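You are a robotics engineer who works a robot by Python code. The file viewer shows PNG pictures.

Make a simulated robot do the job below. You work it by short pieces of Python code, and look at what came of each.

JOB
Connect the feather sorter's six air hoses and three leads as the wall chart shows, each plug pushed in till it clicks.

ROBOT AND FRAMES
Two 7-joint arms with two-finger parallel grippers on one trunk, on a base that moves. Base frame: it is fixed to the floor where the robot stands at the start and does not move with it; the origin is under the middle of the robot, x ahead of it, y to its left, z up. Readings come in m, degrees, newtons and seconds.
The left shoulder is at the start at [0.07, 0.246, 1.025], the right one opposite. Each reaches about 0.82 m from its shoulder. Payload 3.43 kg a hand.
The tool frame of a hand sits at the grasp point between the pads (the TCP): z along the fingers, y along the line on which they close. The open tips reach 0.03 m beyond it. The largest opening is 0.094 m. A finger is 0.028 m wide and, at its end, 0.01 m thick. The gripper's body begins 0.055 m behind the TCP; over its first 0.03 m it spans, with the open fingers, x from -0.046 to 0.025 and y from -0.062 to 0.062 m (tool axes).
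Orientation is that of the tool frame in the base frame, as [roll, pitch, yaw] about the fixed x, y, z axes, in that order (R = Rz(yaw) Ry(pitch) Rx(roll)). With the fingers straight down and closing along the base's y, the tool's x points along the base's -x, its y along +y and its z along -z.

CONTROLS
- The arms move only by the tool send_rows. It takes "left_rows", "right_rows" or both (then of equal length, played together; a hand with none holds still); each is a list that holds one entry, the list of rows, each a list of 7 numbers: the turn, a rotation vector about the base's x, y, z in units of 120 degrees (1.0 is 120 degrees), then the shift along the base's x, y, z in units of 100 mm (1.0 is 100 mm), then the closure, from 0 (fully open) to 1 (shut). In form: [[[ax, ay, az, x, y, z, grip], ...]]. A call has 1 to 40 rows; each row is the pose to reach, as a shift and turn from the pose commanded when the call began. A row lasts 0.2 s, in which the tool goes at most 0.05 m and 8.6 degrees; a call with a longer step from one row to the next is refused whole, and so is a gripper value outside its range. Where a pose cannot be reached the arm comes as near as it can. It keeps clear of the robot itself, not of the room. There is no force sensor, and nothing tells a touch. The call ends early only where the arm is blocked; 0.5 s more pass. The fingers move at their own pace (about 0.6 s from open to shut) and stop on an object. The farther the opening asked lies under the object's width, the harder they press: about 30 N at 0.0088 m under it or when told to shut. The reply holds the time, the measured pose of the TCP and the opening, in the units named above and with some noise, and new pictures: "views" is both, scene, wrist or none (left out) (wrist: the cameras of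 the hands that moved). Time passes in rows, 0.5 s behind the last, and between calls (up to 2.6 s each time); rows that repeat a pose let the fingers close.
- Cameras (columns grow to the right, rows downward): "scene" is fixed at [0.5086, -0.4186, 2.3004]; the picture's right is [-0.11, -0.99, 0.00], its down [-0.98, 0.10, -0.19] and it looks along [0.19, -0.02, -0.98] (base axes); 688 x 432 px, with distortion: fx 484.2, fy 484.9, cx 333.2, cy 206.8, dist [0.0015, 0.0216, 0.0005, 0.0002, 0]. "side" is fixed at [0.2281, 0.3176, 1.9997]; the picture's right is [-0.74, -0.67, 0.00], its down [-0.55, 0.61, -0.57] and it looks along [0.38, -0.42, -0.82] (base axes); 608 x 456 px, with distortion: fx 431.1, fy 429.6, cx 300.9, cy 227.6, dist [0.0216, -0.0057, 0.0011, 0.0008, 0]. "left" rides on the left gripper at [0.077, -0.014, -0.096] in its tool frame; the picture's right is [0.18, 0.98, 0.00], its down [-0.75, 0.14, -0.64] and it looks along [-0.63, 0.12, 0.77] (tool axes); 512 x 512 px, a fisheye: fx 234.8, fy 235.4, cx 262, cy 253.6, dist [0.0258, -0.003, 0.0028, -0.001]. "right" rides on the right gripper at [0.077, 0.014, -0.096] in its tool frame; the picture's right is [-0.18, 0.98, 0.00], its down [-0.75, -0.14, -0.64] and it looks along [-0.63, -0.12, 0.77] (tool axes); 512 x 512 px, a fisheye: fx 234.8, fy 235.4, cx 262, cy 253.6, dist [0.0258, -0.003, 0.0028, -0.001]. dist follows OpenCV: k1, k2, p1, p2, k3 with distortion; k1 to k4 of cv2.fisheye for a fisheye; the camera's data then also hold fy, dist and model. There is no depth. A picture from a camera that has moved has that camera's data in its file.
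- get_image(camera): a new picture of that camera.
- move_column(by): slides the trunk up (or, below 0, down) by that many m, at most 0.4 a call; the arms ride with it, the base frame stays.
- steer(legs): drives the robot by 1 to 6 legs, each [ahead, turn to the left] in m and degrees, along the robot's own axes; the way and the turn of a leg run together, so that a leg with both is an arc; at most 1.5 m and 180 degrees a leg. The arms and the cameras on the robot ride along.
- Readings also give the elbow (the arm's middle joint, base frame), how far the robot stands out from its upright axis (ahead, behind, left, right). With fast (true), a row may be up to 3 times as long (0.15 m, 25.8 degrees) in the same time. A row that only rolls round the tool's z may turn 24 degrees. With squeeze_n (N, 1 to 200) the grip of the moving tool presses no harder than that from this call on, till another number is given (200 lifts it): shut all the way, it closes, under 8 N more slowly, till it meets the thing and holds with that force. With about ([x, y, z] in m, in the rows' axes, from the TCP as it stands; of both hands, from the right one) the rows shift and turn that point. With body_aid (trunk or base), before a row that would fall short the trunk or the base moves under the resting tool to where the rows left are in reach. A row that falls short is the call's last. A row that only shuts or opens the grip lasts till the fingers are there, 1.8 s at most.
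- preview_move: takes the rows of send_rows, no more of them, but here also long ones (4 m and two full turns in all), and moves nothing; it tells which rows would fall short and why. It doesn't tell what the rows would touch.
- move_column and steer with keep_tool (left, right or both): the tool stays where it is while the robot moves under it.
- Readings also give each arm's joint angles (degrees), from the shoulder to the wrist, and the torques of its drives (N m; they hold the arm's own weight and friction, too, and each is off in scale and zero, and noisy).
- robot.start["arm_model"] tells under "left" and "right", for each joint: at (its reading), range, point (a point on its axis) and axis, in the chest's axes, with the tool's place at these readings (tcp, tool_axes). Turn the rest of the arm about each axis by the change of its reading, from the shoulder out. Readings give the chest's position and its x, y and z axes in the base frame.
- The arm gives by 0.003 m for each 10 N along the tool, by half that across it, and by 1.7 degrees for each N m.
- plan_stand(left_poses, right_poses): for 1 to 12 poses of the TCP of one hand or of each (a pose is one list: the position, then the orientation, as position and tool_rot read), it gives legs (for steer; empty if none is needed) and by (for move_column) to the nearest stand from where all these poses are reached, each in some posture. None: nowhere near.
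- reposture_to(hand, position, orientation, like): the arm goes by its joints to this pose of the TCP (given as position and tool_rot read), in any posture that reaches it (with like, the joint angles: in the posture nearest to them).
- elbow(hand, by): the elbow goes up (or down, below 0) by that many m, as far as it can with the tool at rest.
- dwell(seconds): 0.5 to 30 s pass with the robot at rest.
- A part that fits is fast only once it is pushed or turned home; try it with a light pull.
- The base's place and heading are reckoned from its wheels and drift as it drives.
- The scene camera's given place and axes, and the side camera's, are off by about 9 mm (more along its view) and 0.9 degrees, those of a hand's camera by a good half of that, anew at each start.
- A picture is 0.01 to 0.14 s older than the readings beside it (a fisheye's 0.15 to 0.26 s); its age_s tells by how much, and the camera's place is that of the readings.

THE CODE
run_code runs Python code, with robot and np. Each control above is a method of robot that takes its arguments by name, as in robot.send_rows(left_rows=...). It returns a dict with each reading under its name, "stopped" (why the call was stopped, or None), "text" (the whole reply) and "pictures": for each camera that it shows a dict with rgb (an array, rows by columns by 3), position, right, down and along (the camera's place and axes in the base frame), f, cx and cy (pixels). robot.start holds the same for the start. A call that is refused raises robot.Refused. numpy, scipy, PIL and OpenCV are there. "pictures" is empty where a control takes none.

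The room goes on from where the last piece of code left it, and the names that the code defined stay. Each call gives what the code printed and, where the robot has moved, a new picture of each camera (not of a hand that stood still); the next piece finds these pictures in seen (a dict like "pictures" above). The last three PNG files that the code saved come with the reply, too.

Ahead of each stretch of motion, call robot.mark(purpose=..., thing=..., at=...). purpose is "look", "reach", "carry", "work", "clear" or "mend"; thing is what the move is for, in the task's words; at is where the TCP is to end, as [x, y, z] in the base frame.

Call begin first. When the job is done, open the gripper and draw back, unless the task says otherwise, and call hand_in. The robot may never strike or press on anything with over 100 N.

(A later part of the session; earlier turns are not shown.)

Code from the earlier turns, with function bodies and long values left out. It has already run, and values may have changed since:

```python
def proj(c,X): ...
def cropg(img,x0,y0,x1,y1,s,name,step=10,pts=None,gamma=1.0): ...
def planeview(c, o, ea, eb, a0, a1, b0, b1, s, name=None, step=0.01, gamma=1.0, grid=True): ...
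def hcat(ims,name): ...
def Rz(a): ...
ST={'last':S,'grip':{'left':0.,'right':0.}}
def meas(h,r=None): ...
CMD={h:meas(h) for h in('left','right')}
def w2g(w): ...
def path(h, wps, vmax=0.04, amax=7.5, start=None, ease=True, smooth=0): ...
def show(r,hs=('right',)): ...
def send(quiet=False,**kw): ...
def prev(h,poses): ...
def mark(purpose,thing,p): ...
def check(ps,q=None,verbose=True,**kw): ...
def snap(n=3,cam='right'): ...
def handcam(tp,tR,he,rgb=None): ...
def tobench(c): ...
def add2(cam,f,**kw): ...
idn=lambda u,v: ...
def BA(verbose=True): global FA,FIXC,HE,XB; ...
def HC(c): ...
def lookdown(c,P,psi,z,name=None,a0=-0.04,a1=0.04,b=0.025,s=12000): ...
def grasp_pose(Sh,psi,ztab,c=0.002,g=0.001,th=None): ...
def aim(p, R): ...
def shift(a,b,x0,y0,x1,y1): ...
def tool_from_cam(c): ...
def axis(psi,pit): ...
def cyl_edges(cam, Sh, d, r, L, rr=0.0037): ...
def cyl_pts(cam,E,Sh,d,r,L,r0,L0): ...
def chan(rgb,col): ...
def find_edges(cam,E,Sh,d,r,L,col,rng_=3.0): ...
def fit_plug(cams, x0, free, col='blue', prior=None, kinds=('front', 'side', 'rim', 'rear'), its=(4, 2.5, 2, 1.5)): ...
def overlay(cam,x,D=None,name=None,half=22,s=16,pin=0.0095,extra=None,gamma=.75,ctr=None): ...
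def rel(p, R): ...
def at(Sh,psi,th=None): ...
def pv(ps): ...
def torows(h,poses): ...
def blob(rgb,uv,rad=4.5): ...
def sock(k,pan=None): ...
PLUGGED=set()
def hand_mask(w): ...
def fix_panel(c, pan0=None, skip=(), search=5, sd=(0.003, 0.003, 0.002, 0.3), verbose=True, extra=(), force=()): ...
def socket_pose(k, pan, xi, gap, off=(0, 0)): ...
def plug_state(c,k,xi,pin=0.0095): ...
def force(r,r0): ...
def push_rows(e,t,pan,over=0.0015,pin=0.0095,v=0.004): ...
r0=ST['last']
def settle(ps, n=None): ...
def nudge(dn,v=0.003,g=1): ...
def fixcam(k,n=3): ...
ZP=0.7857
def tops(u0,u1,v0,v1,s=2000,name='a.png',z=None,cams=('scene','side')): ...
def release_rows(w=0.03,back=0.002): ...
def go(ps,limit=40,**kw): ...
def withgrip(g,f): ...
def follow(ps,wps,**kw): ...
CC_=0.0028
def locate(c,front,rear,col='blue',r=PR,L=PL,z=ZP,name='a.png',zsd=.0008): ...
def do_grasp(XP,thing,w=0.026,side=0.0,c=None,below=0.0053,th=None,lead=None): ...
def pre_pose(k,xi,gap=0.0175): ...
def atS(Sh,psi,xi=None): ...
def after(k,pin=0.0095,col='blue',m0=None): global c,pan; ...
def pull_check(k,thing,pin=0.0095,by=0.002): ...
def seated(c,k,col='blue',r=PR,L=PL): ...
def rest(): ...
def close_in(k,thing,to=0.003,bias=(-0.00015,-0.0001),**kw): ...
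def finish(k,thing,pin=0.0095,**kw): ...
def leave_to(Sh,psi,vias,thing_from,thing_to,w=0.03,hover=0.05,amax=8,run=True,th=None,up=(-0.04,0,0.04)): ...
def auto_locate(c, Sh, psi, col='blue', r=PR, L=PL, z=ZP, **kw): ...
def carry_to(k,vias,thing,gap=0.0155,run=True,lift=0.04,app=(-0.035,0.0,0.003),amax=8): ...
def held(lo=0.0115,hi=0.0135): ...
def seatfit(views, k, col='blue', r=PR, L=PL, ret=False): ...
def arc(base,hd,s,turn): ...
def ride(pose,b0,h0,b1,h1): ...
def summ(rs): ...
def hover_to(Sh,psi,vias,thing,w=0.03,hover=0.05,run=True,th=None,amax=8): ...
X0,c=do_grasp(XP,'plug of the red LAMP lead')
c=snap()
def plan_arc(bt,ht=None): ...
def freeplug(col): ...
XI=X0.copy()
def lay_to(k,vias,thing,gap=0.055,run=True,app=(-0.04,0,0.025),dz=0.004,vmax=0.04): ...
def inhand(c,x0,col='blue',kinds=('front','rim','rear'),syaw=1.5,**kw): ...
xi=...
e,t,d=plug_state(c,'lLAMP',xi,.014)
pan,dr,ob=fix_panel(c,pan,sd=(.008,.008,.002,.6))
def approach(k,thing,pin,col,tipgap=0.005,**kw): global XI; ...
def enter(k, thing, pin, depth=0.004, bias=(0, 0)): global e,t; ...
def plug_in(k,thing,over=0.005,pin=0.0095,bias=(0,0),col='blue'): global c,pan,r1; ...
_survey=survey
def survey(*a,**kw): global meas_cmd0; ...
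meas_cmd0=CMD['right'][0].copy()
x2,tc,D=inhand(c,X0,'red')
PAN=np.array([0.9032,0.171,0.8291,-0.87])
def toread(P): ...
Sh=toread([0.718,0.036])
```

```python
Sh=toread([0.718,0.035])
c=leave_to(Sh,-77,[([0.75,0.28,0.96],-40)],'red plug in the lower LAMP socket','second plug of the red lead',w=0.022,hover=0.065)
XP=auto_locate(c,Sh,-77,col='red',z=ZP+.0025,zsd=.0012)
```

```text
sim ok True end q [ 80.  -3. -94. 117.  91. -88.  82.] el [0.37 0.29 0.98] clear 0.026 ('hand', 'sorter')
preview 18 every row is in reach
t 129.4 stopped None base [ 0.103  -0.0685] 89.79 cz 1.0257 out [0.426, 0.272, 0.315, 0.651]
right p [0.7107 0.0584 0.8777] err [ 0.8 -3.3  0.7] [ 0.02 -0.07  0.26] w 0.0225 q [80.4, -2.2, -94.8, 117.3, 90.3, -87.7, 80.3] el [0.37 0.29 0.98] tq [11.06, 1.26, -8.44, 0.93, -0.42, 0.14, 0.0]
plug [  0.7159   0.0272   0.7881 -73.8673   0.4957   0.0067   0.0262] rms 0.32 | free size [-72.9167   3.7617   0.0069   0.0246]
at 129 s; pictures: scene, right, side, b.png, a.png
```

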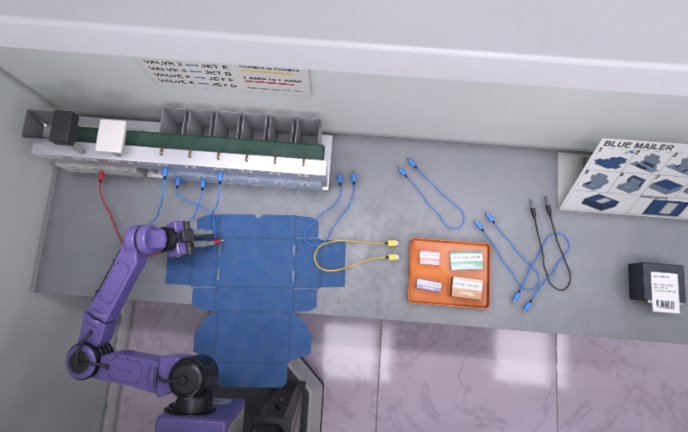

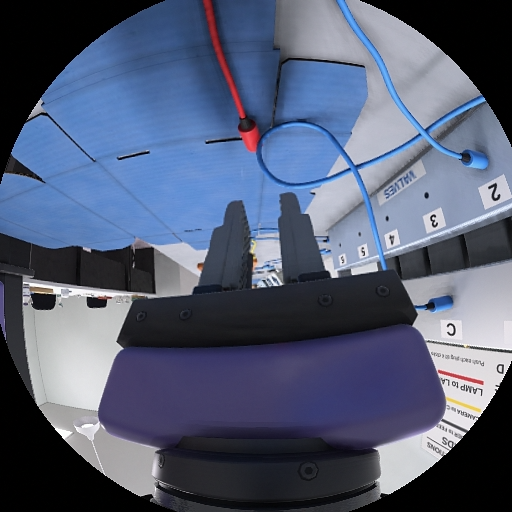

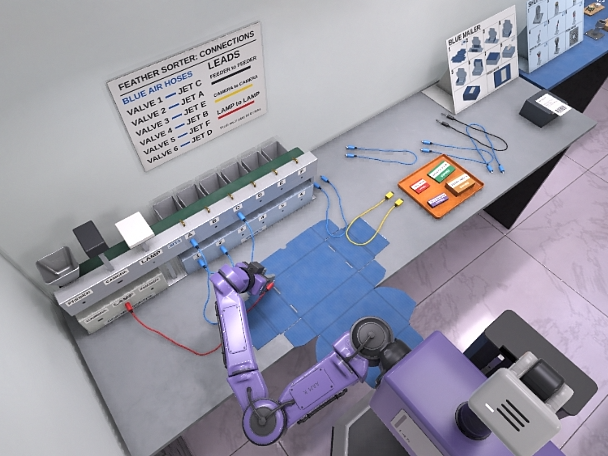

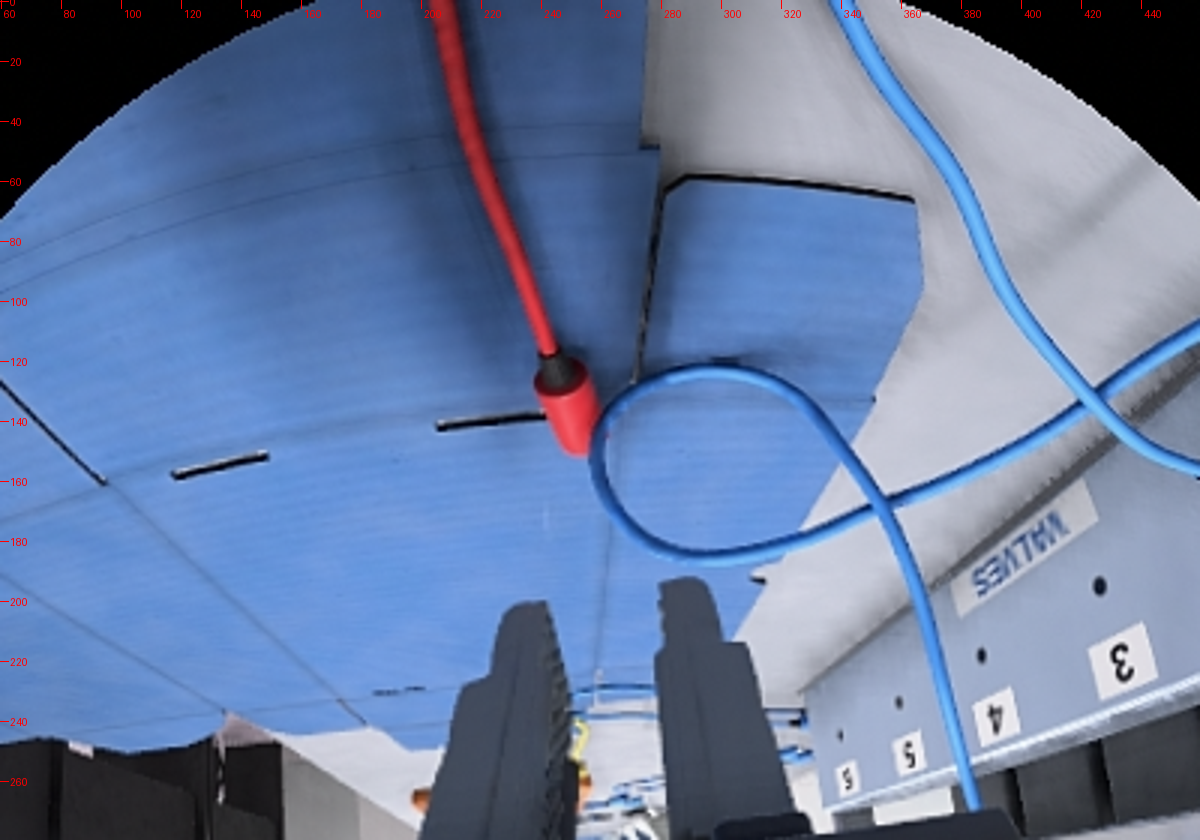

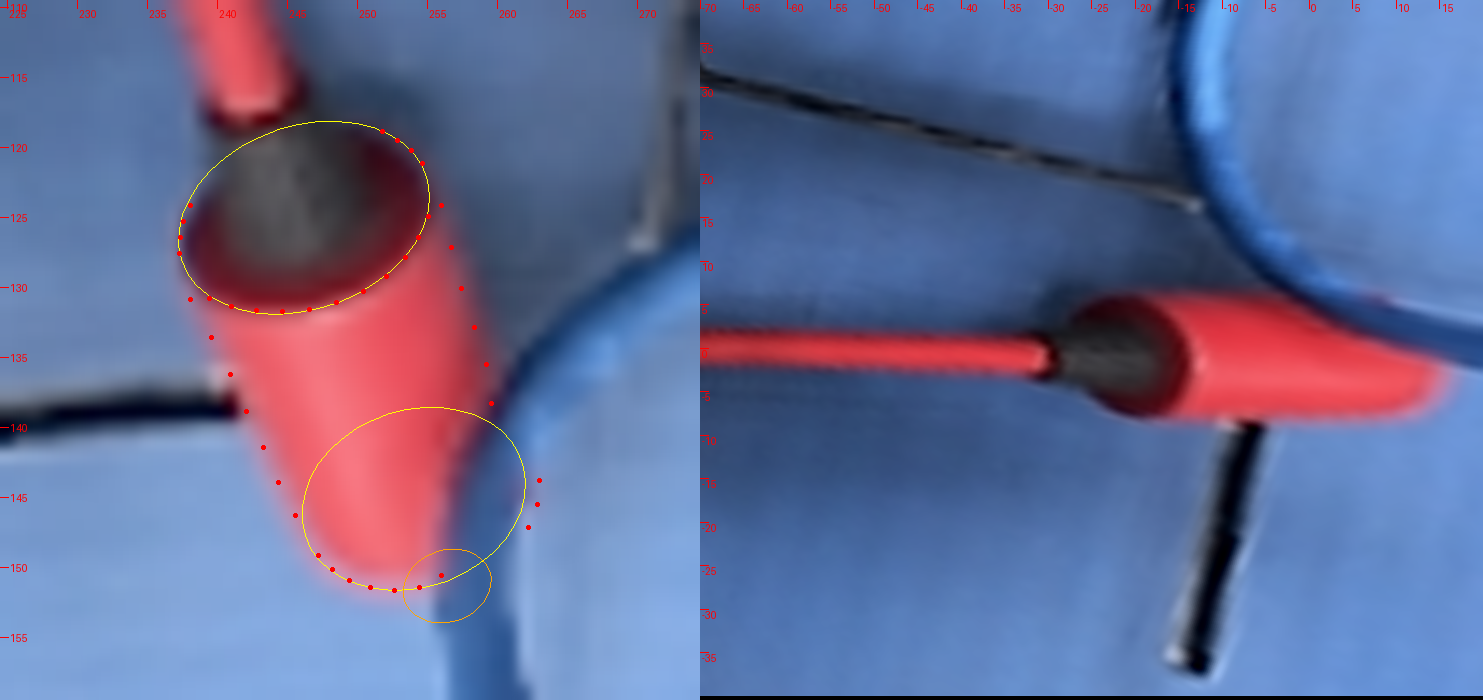

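```python
def rel2(p,R,k=0.5):
    # like rel, but only part of the present tracking error is taken to persist
    mp,mR=meas('right'); er=CMD['right'][0]-mp; return p+er*np.array([1,1,k]),R@mR.T@CMD['right'][1]
XP[3]=-74.3; XP[4]=0
pg,Rg=grasp_pose(XP[:3],XP[3],XP[2]-0.0052,c=CC_,g=0); pc,Rc=rel2(pg,Rg); g=w2g(0.022); d_=axis(XP[3],0)
ps=path('right',[(pc-0.045*d_+[0,0,.035],Rc,g,0.022),(pc-0.032*d_+[0,0,.004],Rc,g,0.016),(pc+[0,0,.001],Rc,g,0.008)],smooth=0.6,ease=False)+[(pc,Rc,g)]
check(ps); mark('reach','second plug of the red lead',pg)
r=send(right=ps,quiet=True); rest(); show(ST['last']); c=snap(); hc=HC(c)
x,rms,D=fit_plug([hc],XP,[0,1,2,3,4],'red',prior=lambda y:[y[4]/1.5,((y[:3]-XP[:3])@d_)/.0003]); print(x.round(4),rms)
Lc=c['tp']+c['tR']@[0.014,0,0.03]; print('corner',Lc,'rel to shoulder',((Lc-x[:3])@Rz(x[3])*1e3).round(1))
overlay(hc,x,D[0],'a.png',half=55,s=9,pin=.014)
```

```text
sim ok True end q [ 75.  -5. -87. 118.  96. -82.  81.] el [0.35 0.28 0.95] clear 0.04 ('hand', 'bench')
t 132.4 stopped None base [ 0.103  -0.0685] 89.79 cz 1.0246 out [0.423, 0.272, 0.314, 0.646]
right p [0.7079 0.061  0.8148] err [ 1.7 -1.1  0.3] [-0.06 -0.17  0.11] w 0.0225 q [75.3, -4.7, -87.3, 117.7, 95.6, -81.7, 80.0] el [0.35 0.28 0.95] tq [11.2, 1.98, -7.88, 1.92, -0.3, 0.21, 0.02]
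[  0.7156   0.0275   0.7886 -77.1189   0.5403   0.0067   0.0262] 0.3485215564017589
corner [0.7103 0.0528 0.7828] rel to shoulder [-25.8   0.4  -5.8]
at 132 s; pictures: scene, right, side, a.png
```

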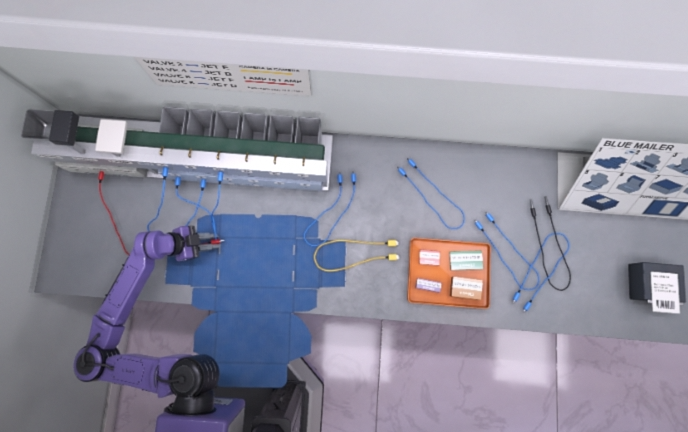

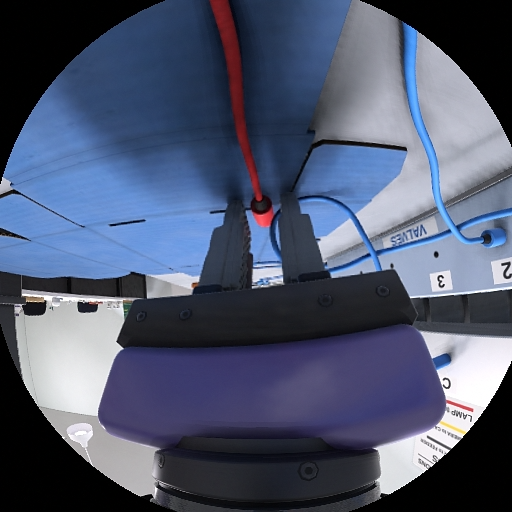

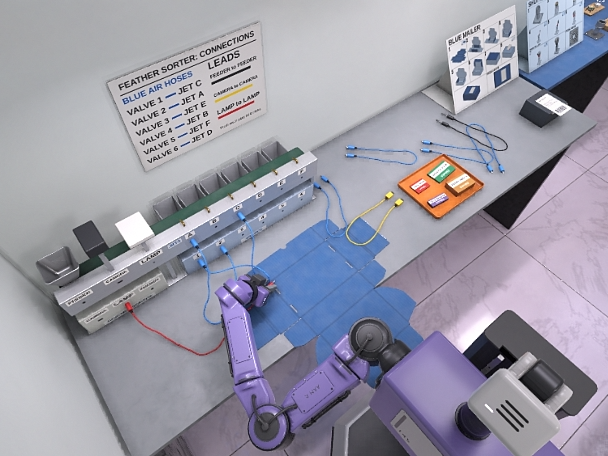

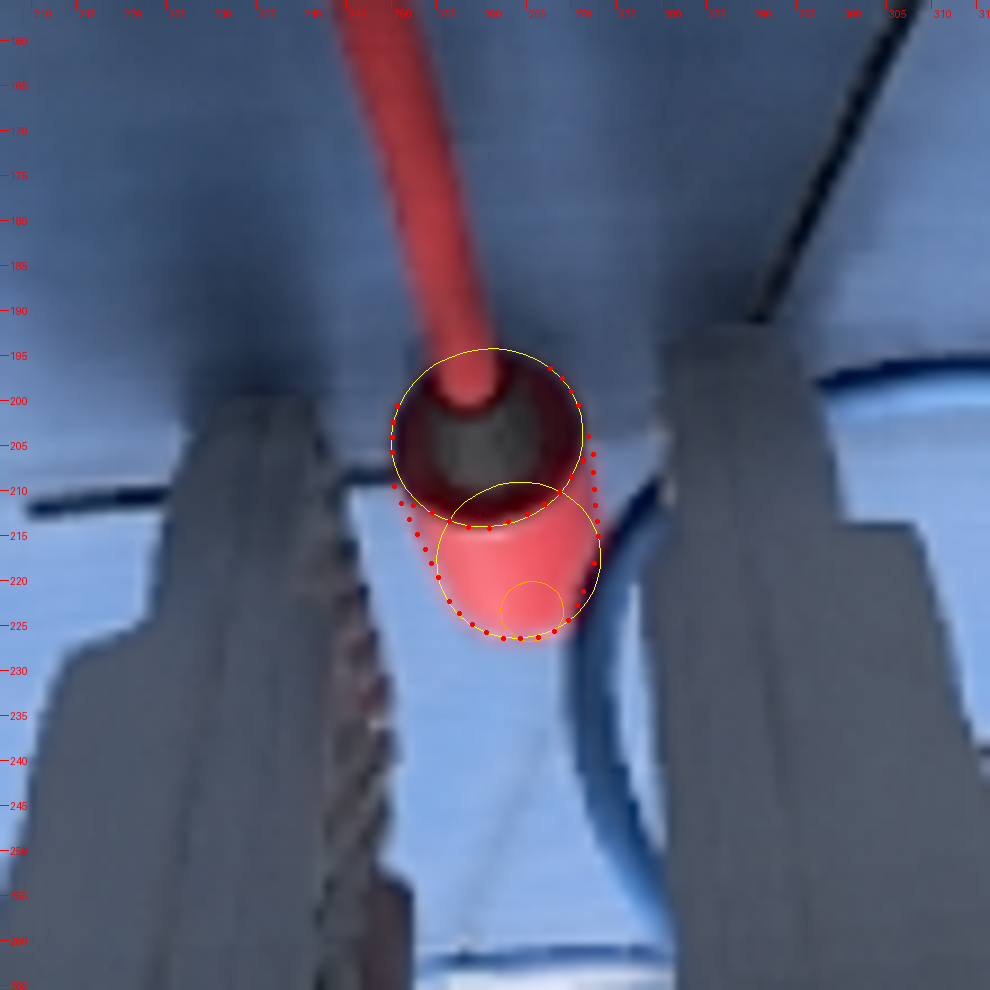

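```python
import inspect
names=[k for k,v in globals().items() if inspect.isfunction(v)]
print(x, CMD['right'][0], meas('right')[0])
c=snap()
cropg(c['rgb'],120,60,400,300,4,'a.png',20)
```

```text
[  0.7156   0.0275   0.7886 -77.1189   0.5403   0.0067   0.0262] [0.7062 0.0621 0.8145] [0.7079 0.061  0.8148]
at 132 s; pictures: a.png
```

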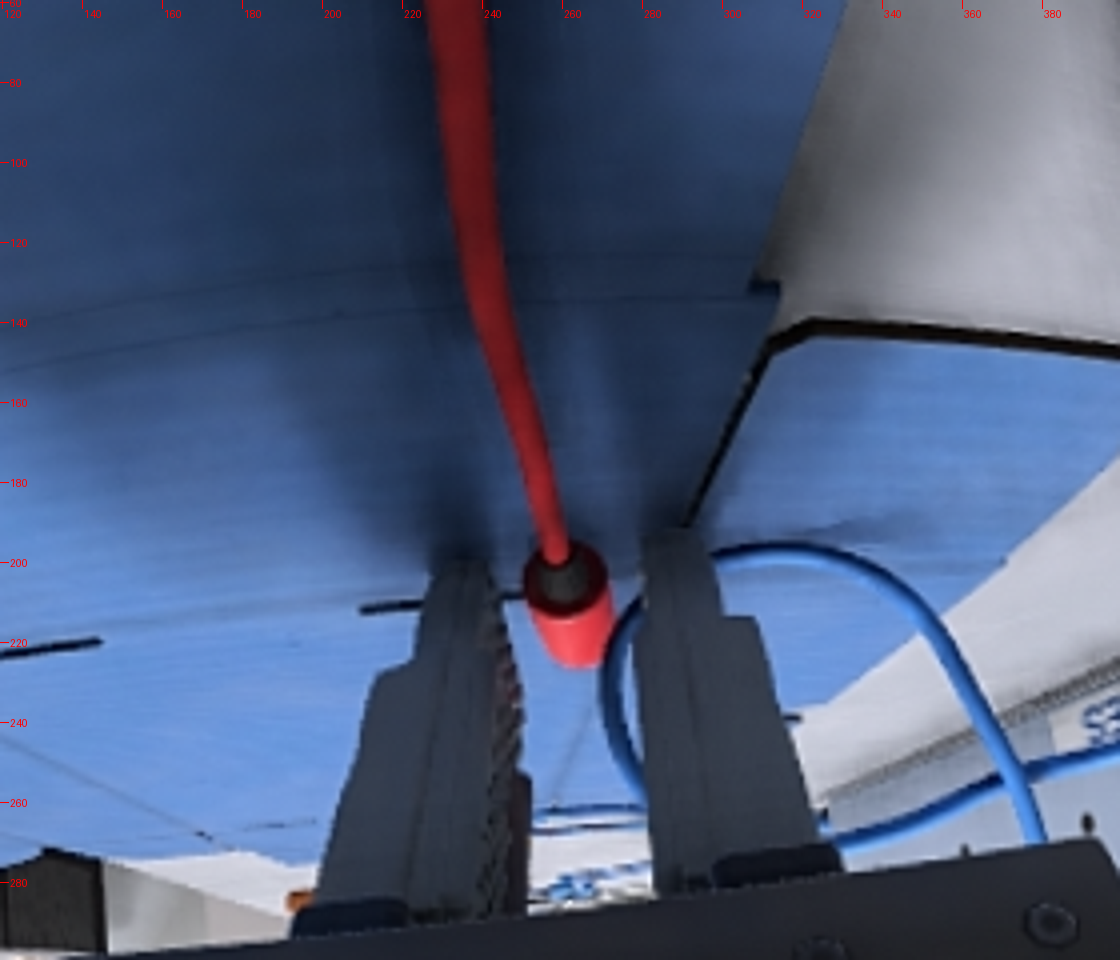

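```python
ims=[]
for k in('side','scene'):
    f_=fixcam(k); q=proj(f_,[0.712,0.04,0.79])[0]; x0,y0=int(q[0])-50,int(q[1])-50
    ims.append(cropg(f_['rgb'],x0,y0,x0+100,y0+100,7,None,20,gamma=.8))
hcat(ims,'a.png')
cropg(c['rgb'],235,175,315,275,11,'b.png',10,gamma=.7)
```

```text
at 132 s; pictures: a.png, b.png
```

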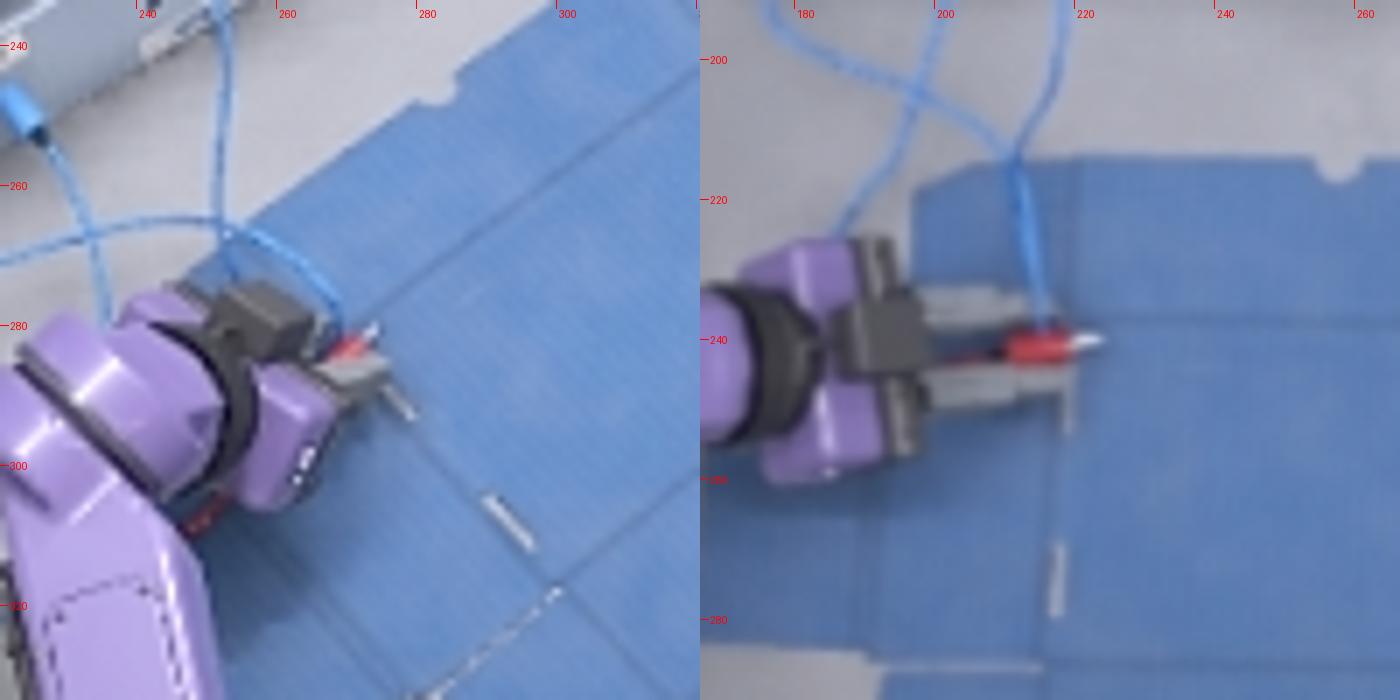

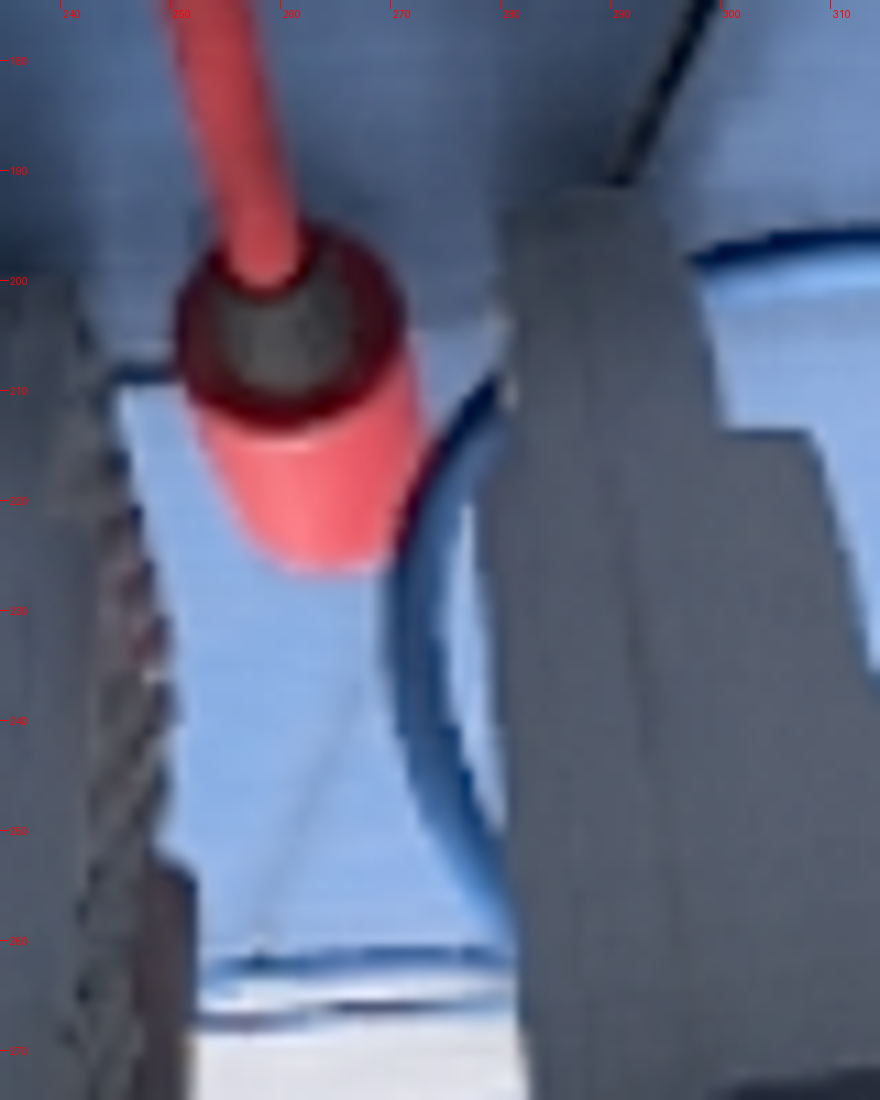

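```python
p0,R0=CMD['right']; d_=axis(x[3],0); p1=p0+d_*0.0015
mark('reach','red LAMP lead, second plug',p1)
send(right=[(p1,R0,ST['grip']['right']),(p1,R0,1.0)])
print(held())
c=snap()
X0=np.array([0.0318,0,-0.0253,0,0,0.0067,0.0262]); XI,tc,D=inhand(c,X0,'red',kinds=('rim','rear'))
hcat([cropg(c['rgb'],160,100,360,300,3.5,None,20),overlay(tc,XI,D[0],half=28,s=12,pin=0.014)],'a.png')
```

```text
t 133.5 stopped None base [ 0.103  -0.0685] 89.79 cz 1.0247 out [0.423, 0.272, 0.315, 0.646]
right p [0.7085 0.0595 0.8154] err [ 2.  -1.1  0.9] [-0.17 -0.13  0.05] w 0.0128 q [75.3, -4.6, -87.2, 117.8, 95.6, -81.5, 79.7] el [0.36 0.28 0.95] tq [9.95, 2.48, -6.91, 2.51, -0.27, 0.27, -0.06]
True
in hand [ 31.8   -0.55 -23.32] yaw -1.5 pitch 4.96 r 6.69 rms 0.16
at 134 s; pictures: scene, right, side, a.png
```

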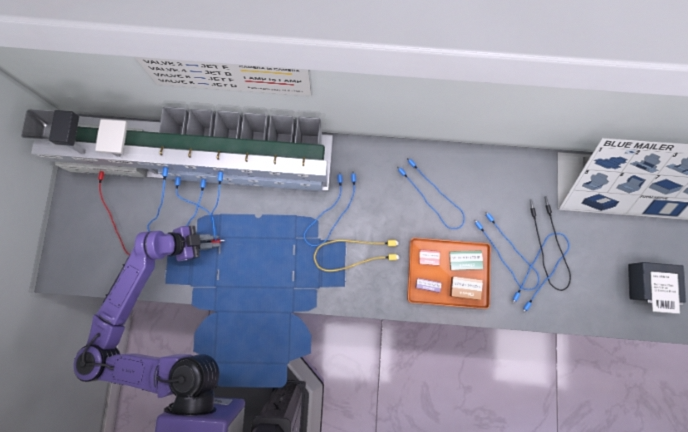

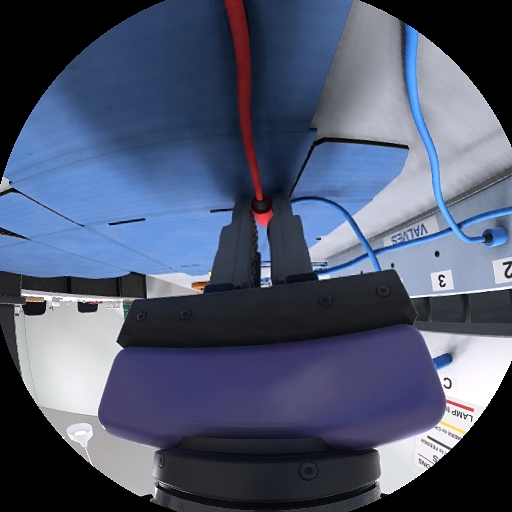

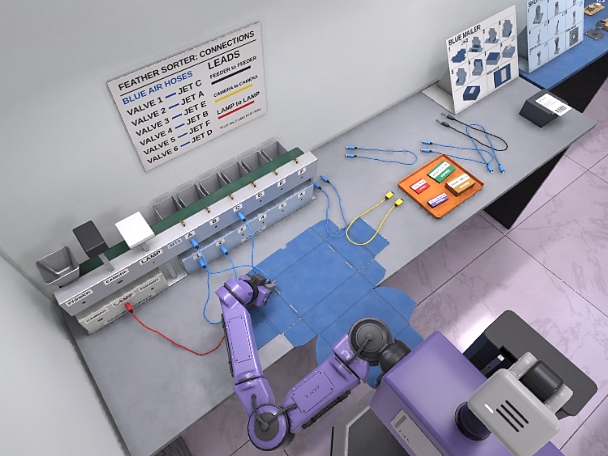

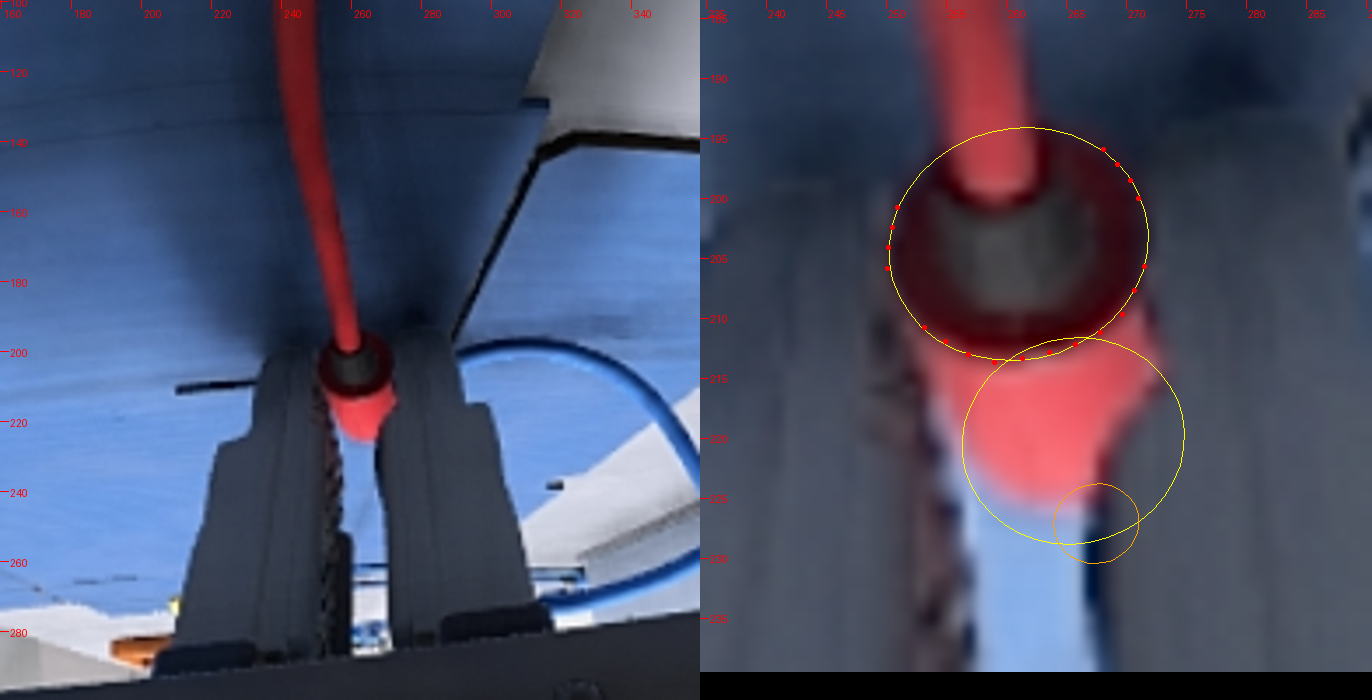

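```python
XI,tc,D=inhand(c,X0,'red')
overlay(tc,XI,D[0],'b.png',half=28,s=12,pin=0.014)
tops(0.5,1.0,-0.1,0.55,1100,'a.png')
```

```text
in hand [ 31.8   -0.87 -25.95] yaw -2.21 pitch -0.63 r 6.61 rms 0.16
at 134 s; pictures: b.png, a.png
```

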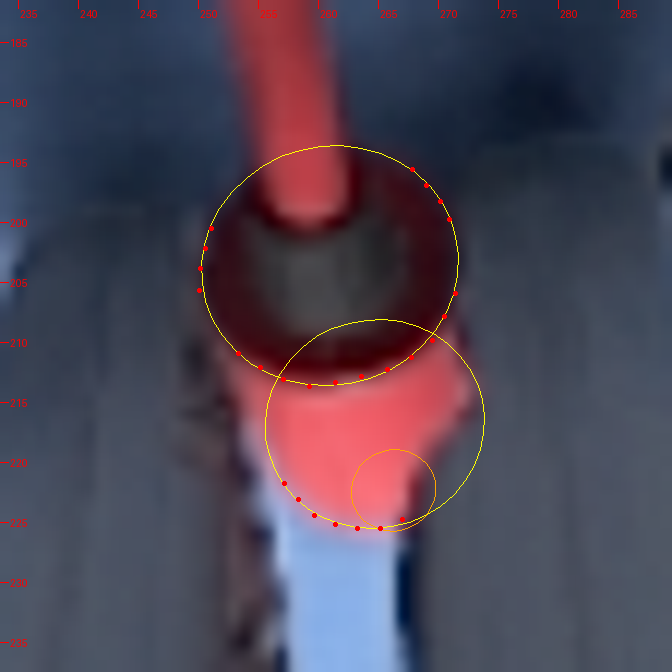

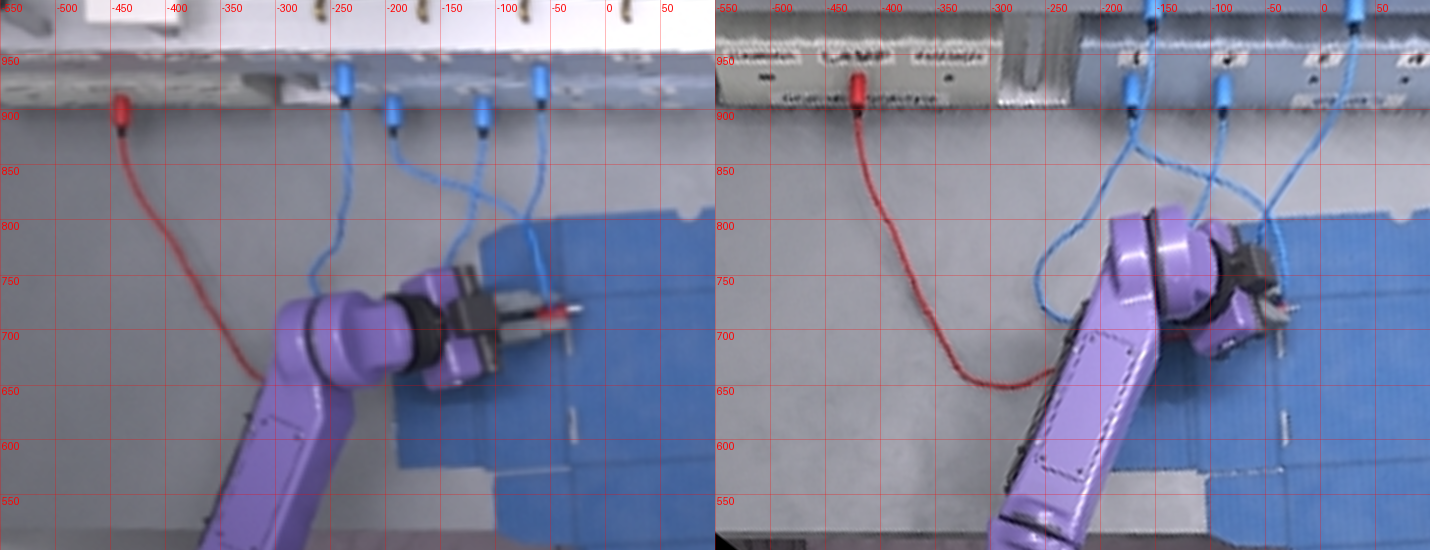

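```python
XI=np.array([0.0318,-0.0004,-0.0259,-1.0,-0.5,0.0067,0.0262])
pt,Rt_=pre_pose('uLAMP',XI,0.020); p0,R0=CMD['right']
wps=[(p0-d_*0.03+[0,0,0.008],R0,1,0.018),(*atS([0.69,0.14,0.88],-55),1),(*atS([0.725,0.26,0.945],-20),1),(pt+[-0.04,0,0.003],Rt_,1),(pt,Rt_,1,0.016)]
ps=path('right',wps,smooth=1.0,amax=8); rs=check(ps); summ(rs)
if prev('right',ps):
    mark('carry','red LAMP lead, second plug to upper LAMP socket',pt); r=go(ps,quiet=True); rest(); show(ST['last'])
    survey('uLAMP',X0,'red',0.014)
```

```text
sim ok True end q [  82.    7. -111.   89.  126.  -84.   21.] el [0.42 0.28 1.  ] clear 0.042 ('hand', 'bench')
    min [  73.  -20. -117.   89.   89.  -96.   20.] max [ 82.   7. -87. 119. 126. -83.  84.]
preview 16 every row is in reach
t 137.6 stopped None base [ 0.103  -0.0685] 89.79 cz 1.0252 out [0.426, 0.272, 0.314, 0.782]
right p [0.8561 0.2882 0.9685] err [ 3.1 -3.4 -1.2] [ 0.08  0.3  -0.07] w 0.0129 q [93.1, 4.8, -101.5, 89.3, 110.7, -71.8, 14.2] el [0.4  0.29 1.05] tq [14.11, -0.01, -9.48, -0.43, 0.1, 0.64, 0.02]
pan [ 0.9029  0.1692  0.8298 -0.9449] dr [ 0.03 -0.23] {'B': (-0.0, -0.0), 'V3': (0.2, -0.1), 'V4': (-0.0, 0.1), 'D': (-0.1, 0.0), 'lFEEDER': (-0.1, 0.0), 'lCAMERA': (0.1, 0.0), 'uCAMERA': (0.0, -0.0), 'uFEEDER': (-0.0, -0.0)}
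in hand [ 31.8   -0.73 -26.12] yaw -1.73 pitch -0.97 r 6.7 rms 0.27
uLAMP shoulder [-16.78  -1.86  -2.18] tip [-2.78 -2.04 -2.32] yaw/pitch [-0.73 -0.55]
at 138 s; pictures: scene, right, side, a.png
```

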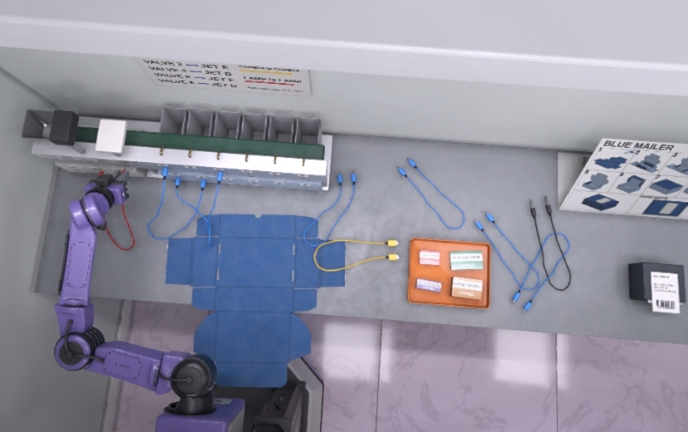

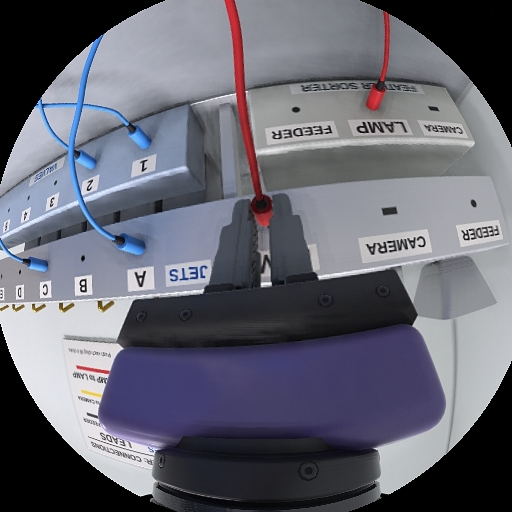

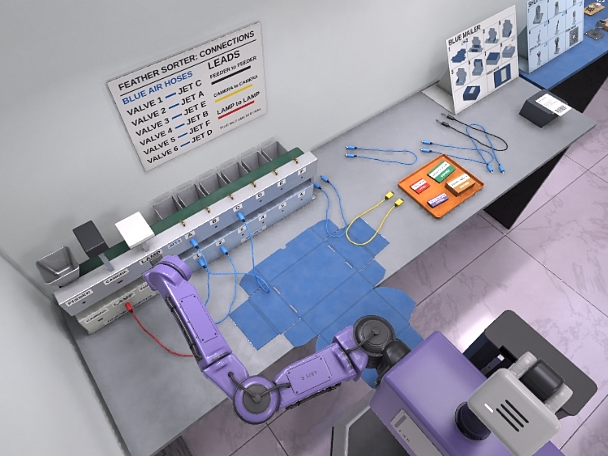

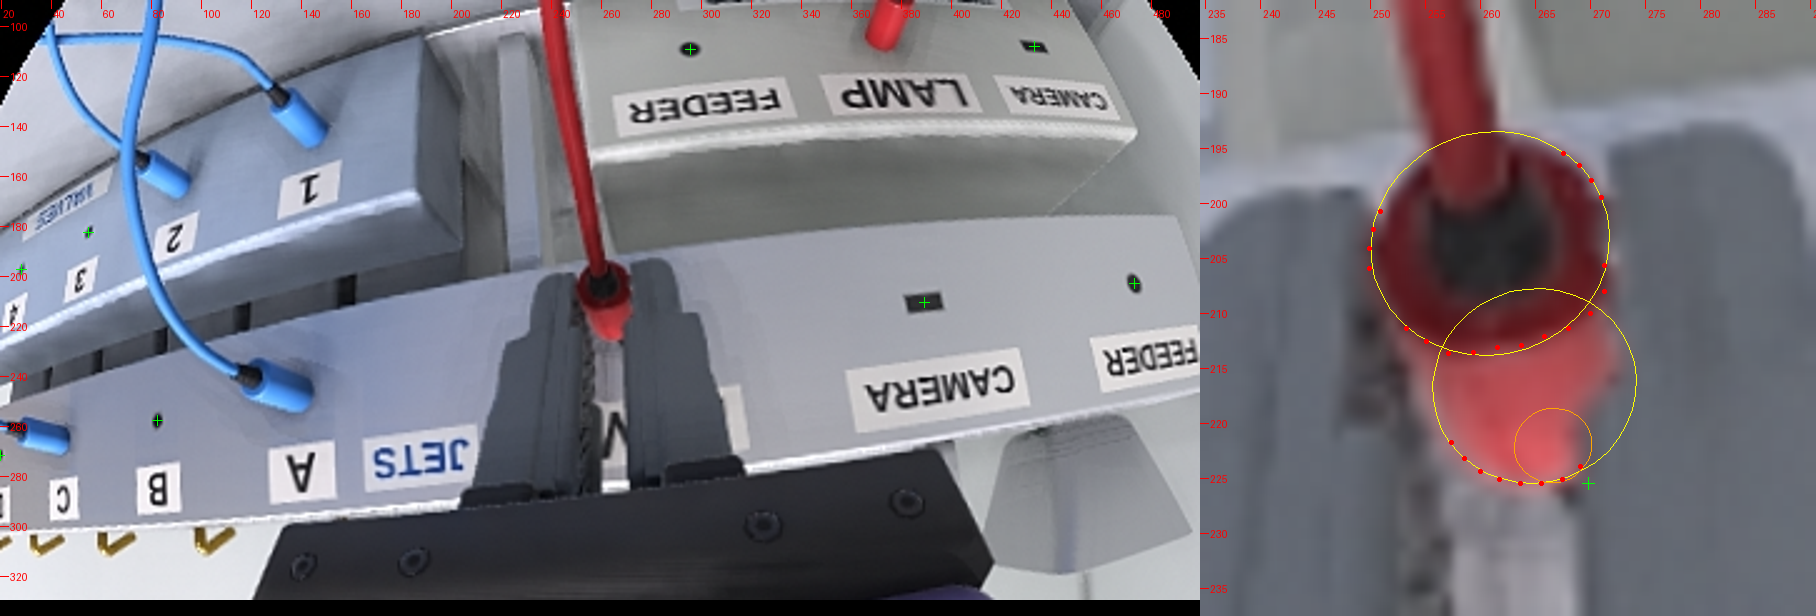

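```python
ok=enter('uLAMP','red LAMP lead, second plug',0.014,bias=(-0.0001,-0.0001)); print(ok)
if ok:
    finish('uLAMP','red LAMP lead, second plug',pin=0.014,col='red')
else:
    rest(); after('uLAMP',0.014,'red')
cropg(c['rgb'],200,160,330,260,8,'a.png',10)
```

```text
t 138.7 stopped None base [ 0.103  -0.0685] 89.79 cz 1.0252 out [0.425, 0.272, 0.315, 0.787]
right p [0.8611 0.2907 0.9711] err [ 1.3 -2.8 -0.8] [ 0.01  0.3  -0.04] w 0.0129 q [93.8, 5.9, -101.6, 87.4, 109.8, -72.0, 15.1] el [0.41 0.29 1.05] tq [15.0, 0.45, -9.73, -0.88, 0.2, 1.15, -0.04]
  asked 6.8 went 4.9 F [3.1 0.9 0.9]
True
t 140.1 stopped None base [ 0.103  -0.0685] 89.79 cz 1.0214 out [0.422, 0.272, 0.315, 0.799]
right p [0.8731 0.2906 0.9718] err [-1.7 -2.7 -0.2] [-0.07  0.8  -0.2 ] w 0.0129 q [94.3, 8.9, -101.7, 83.7, 109.8, -72.8, 16.1] el [0.42 0.28 1.05] tq [14.82, 1.57, -11.46, -1.2, 0.64, 2.59, -0.1]
  F [8.6 1.9 3. ] cmd-read along 4.6
uLAMP shoulder [ 0.2  -0.03  0.58] tip [14.2  -0.22  0.3 ] yaw/pitch [-0.8  -1.16]
t 141.3 stopped None base [ 0.103  -0.0685] 89.79 cz 1.022 out [0.424, 0.272, 0.312, 0.799]
right p [0.8728 0.2904 0.9702] err [ 4.6 -3.  -1.8] [ 0.24 -0.4  -0.04] w 0.0129 q [93.8, 7.8, -101.8, 85.3, 110.2, -71.4, 15.1] el [0.42 0.28 1.05] tq [14.42, -1.19, -8.76, -0.35, -0.13, -0.3, 0.03]
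  F [-5.7 -0.6 -0.3] cmd-read along -1.5
uLAMP shoulder [ 0.12 -0.11  0.47] tip [14.12 -0.29  0.39] yaw/pitch [-0.73 -0.32]
HELD
at 141 s; pictures: scene, right, side, a.png
```

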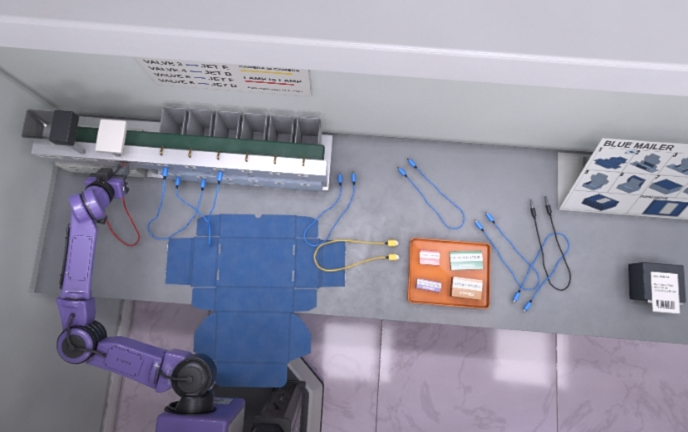

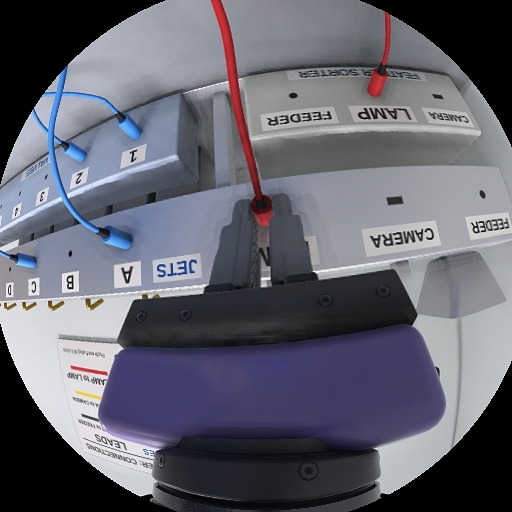

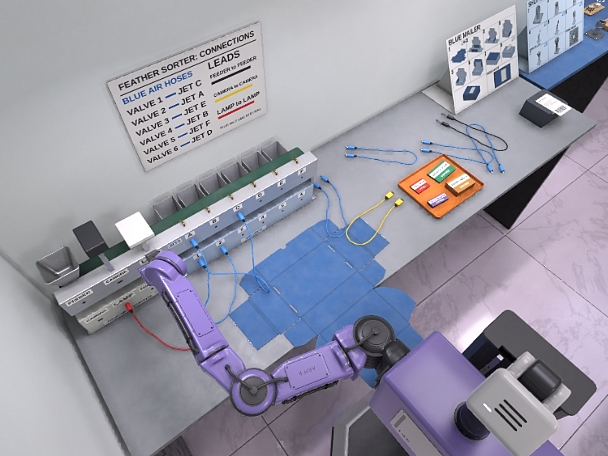

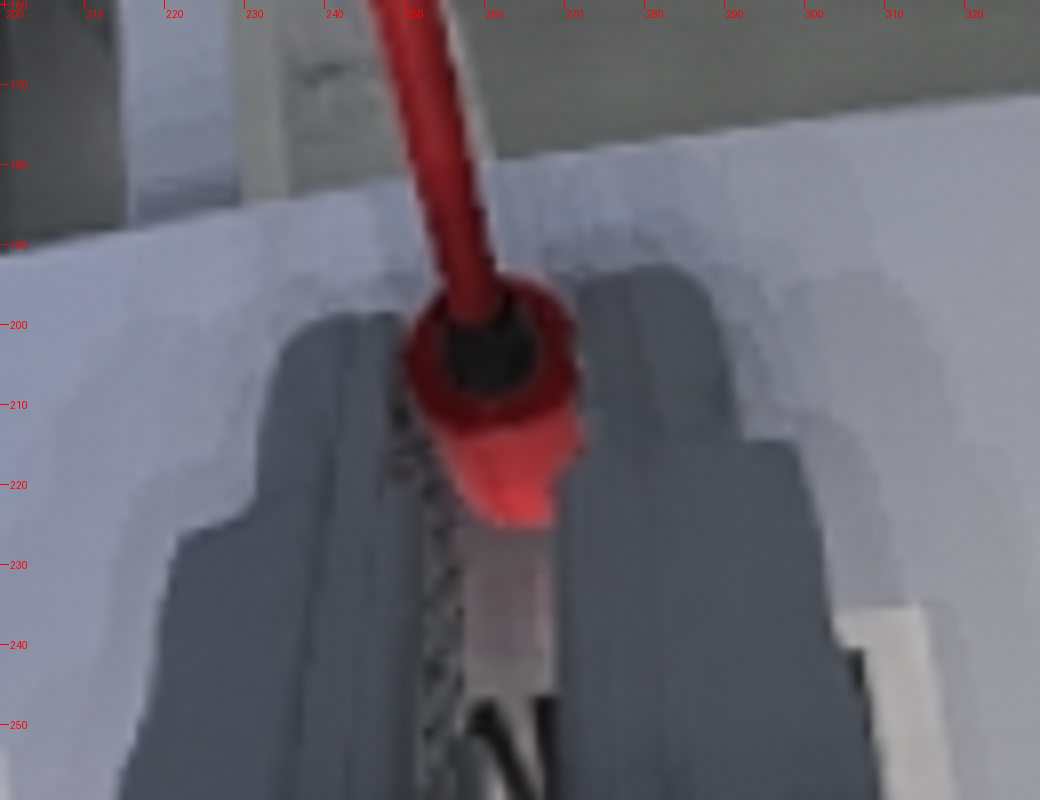

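```python
PLUGGED.add('uLAMP'); PAN=pan.copy(); print(PAN)
c8=snap(10); fix_panel(c8,pan)
hc=handcam(c8['tp'],c8['tRc'],HE,c8['rgb']); Rp=Rz(c8['pan'][3])
ims=[planeview(hc,sock(k,c8['pan']),-Rp[:,1],[0,0,1],-0.018,0.018,-0.012,0.012,15000,step=0.005,grid=False,gamma=.7) for k in('uCAMERA','lCAMERA','uFEEDER','lFEEDER')]
hcat(ims[:2],'a.png'); hcat(ims[2:],'b.png')
ims=[planeview(fixcam(k,8),[0,0,0.785],[0,-1,0],[1,0,0],0.2,0.6,0.6,0.85,2000,step=0.05,grid=False) for k in('scene','side')]; hcat(ims,'c.png')
```

```text
[ 0.9029  0.1699  0.829  -0.9086]
pan [ 0.9029  0.1699  0.829  -0.9078] dr [-0.06  0.25] {'B': (0.0, -0.0), 'V3': (-0.1, 0.0), 'V4': (0.0, -0.0), 'lFEEDER': (-0.0, -0.0), 'lCAMERA': (0.2, 0.0), 'uCAMERA': (0.0, -0.0), 'uFEEDER': (-0.1, -0.0)}
at 141 s; pictures: a.png, b.png, c.png
```

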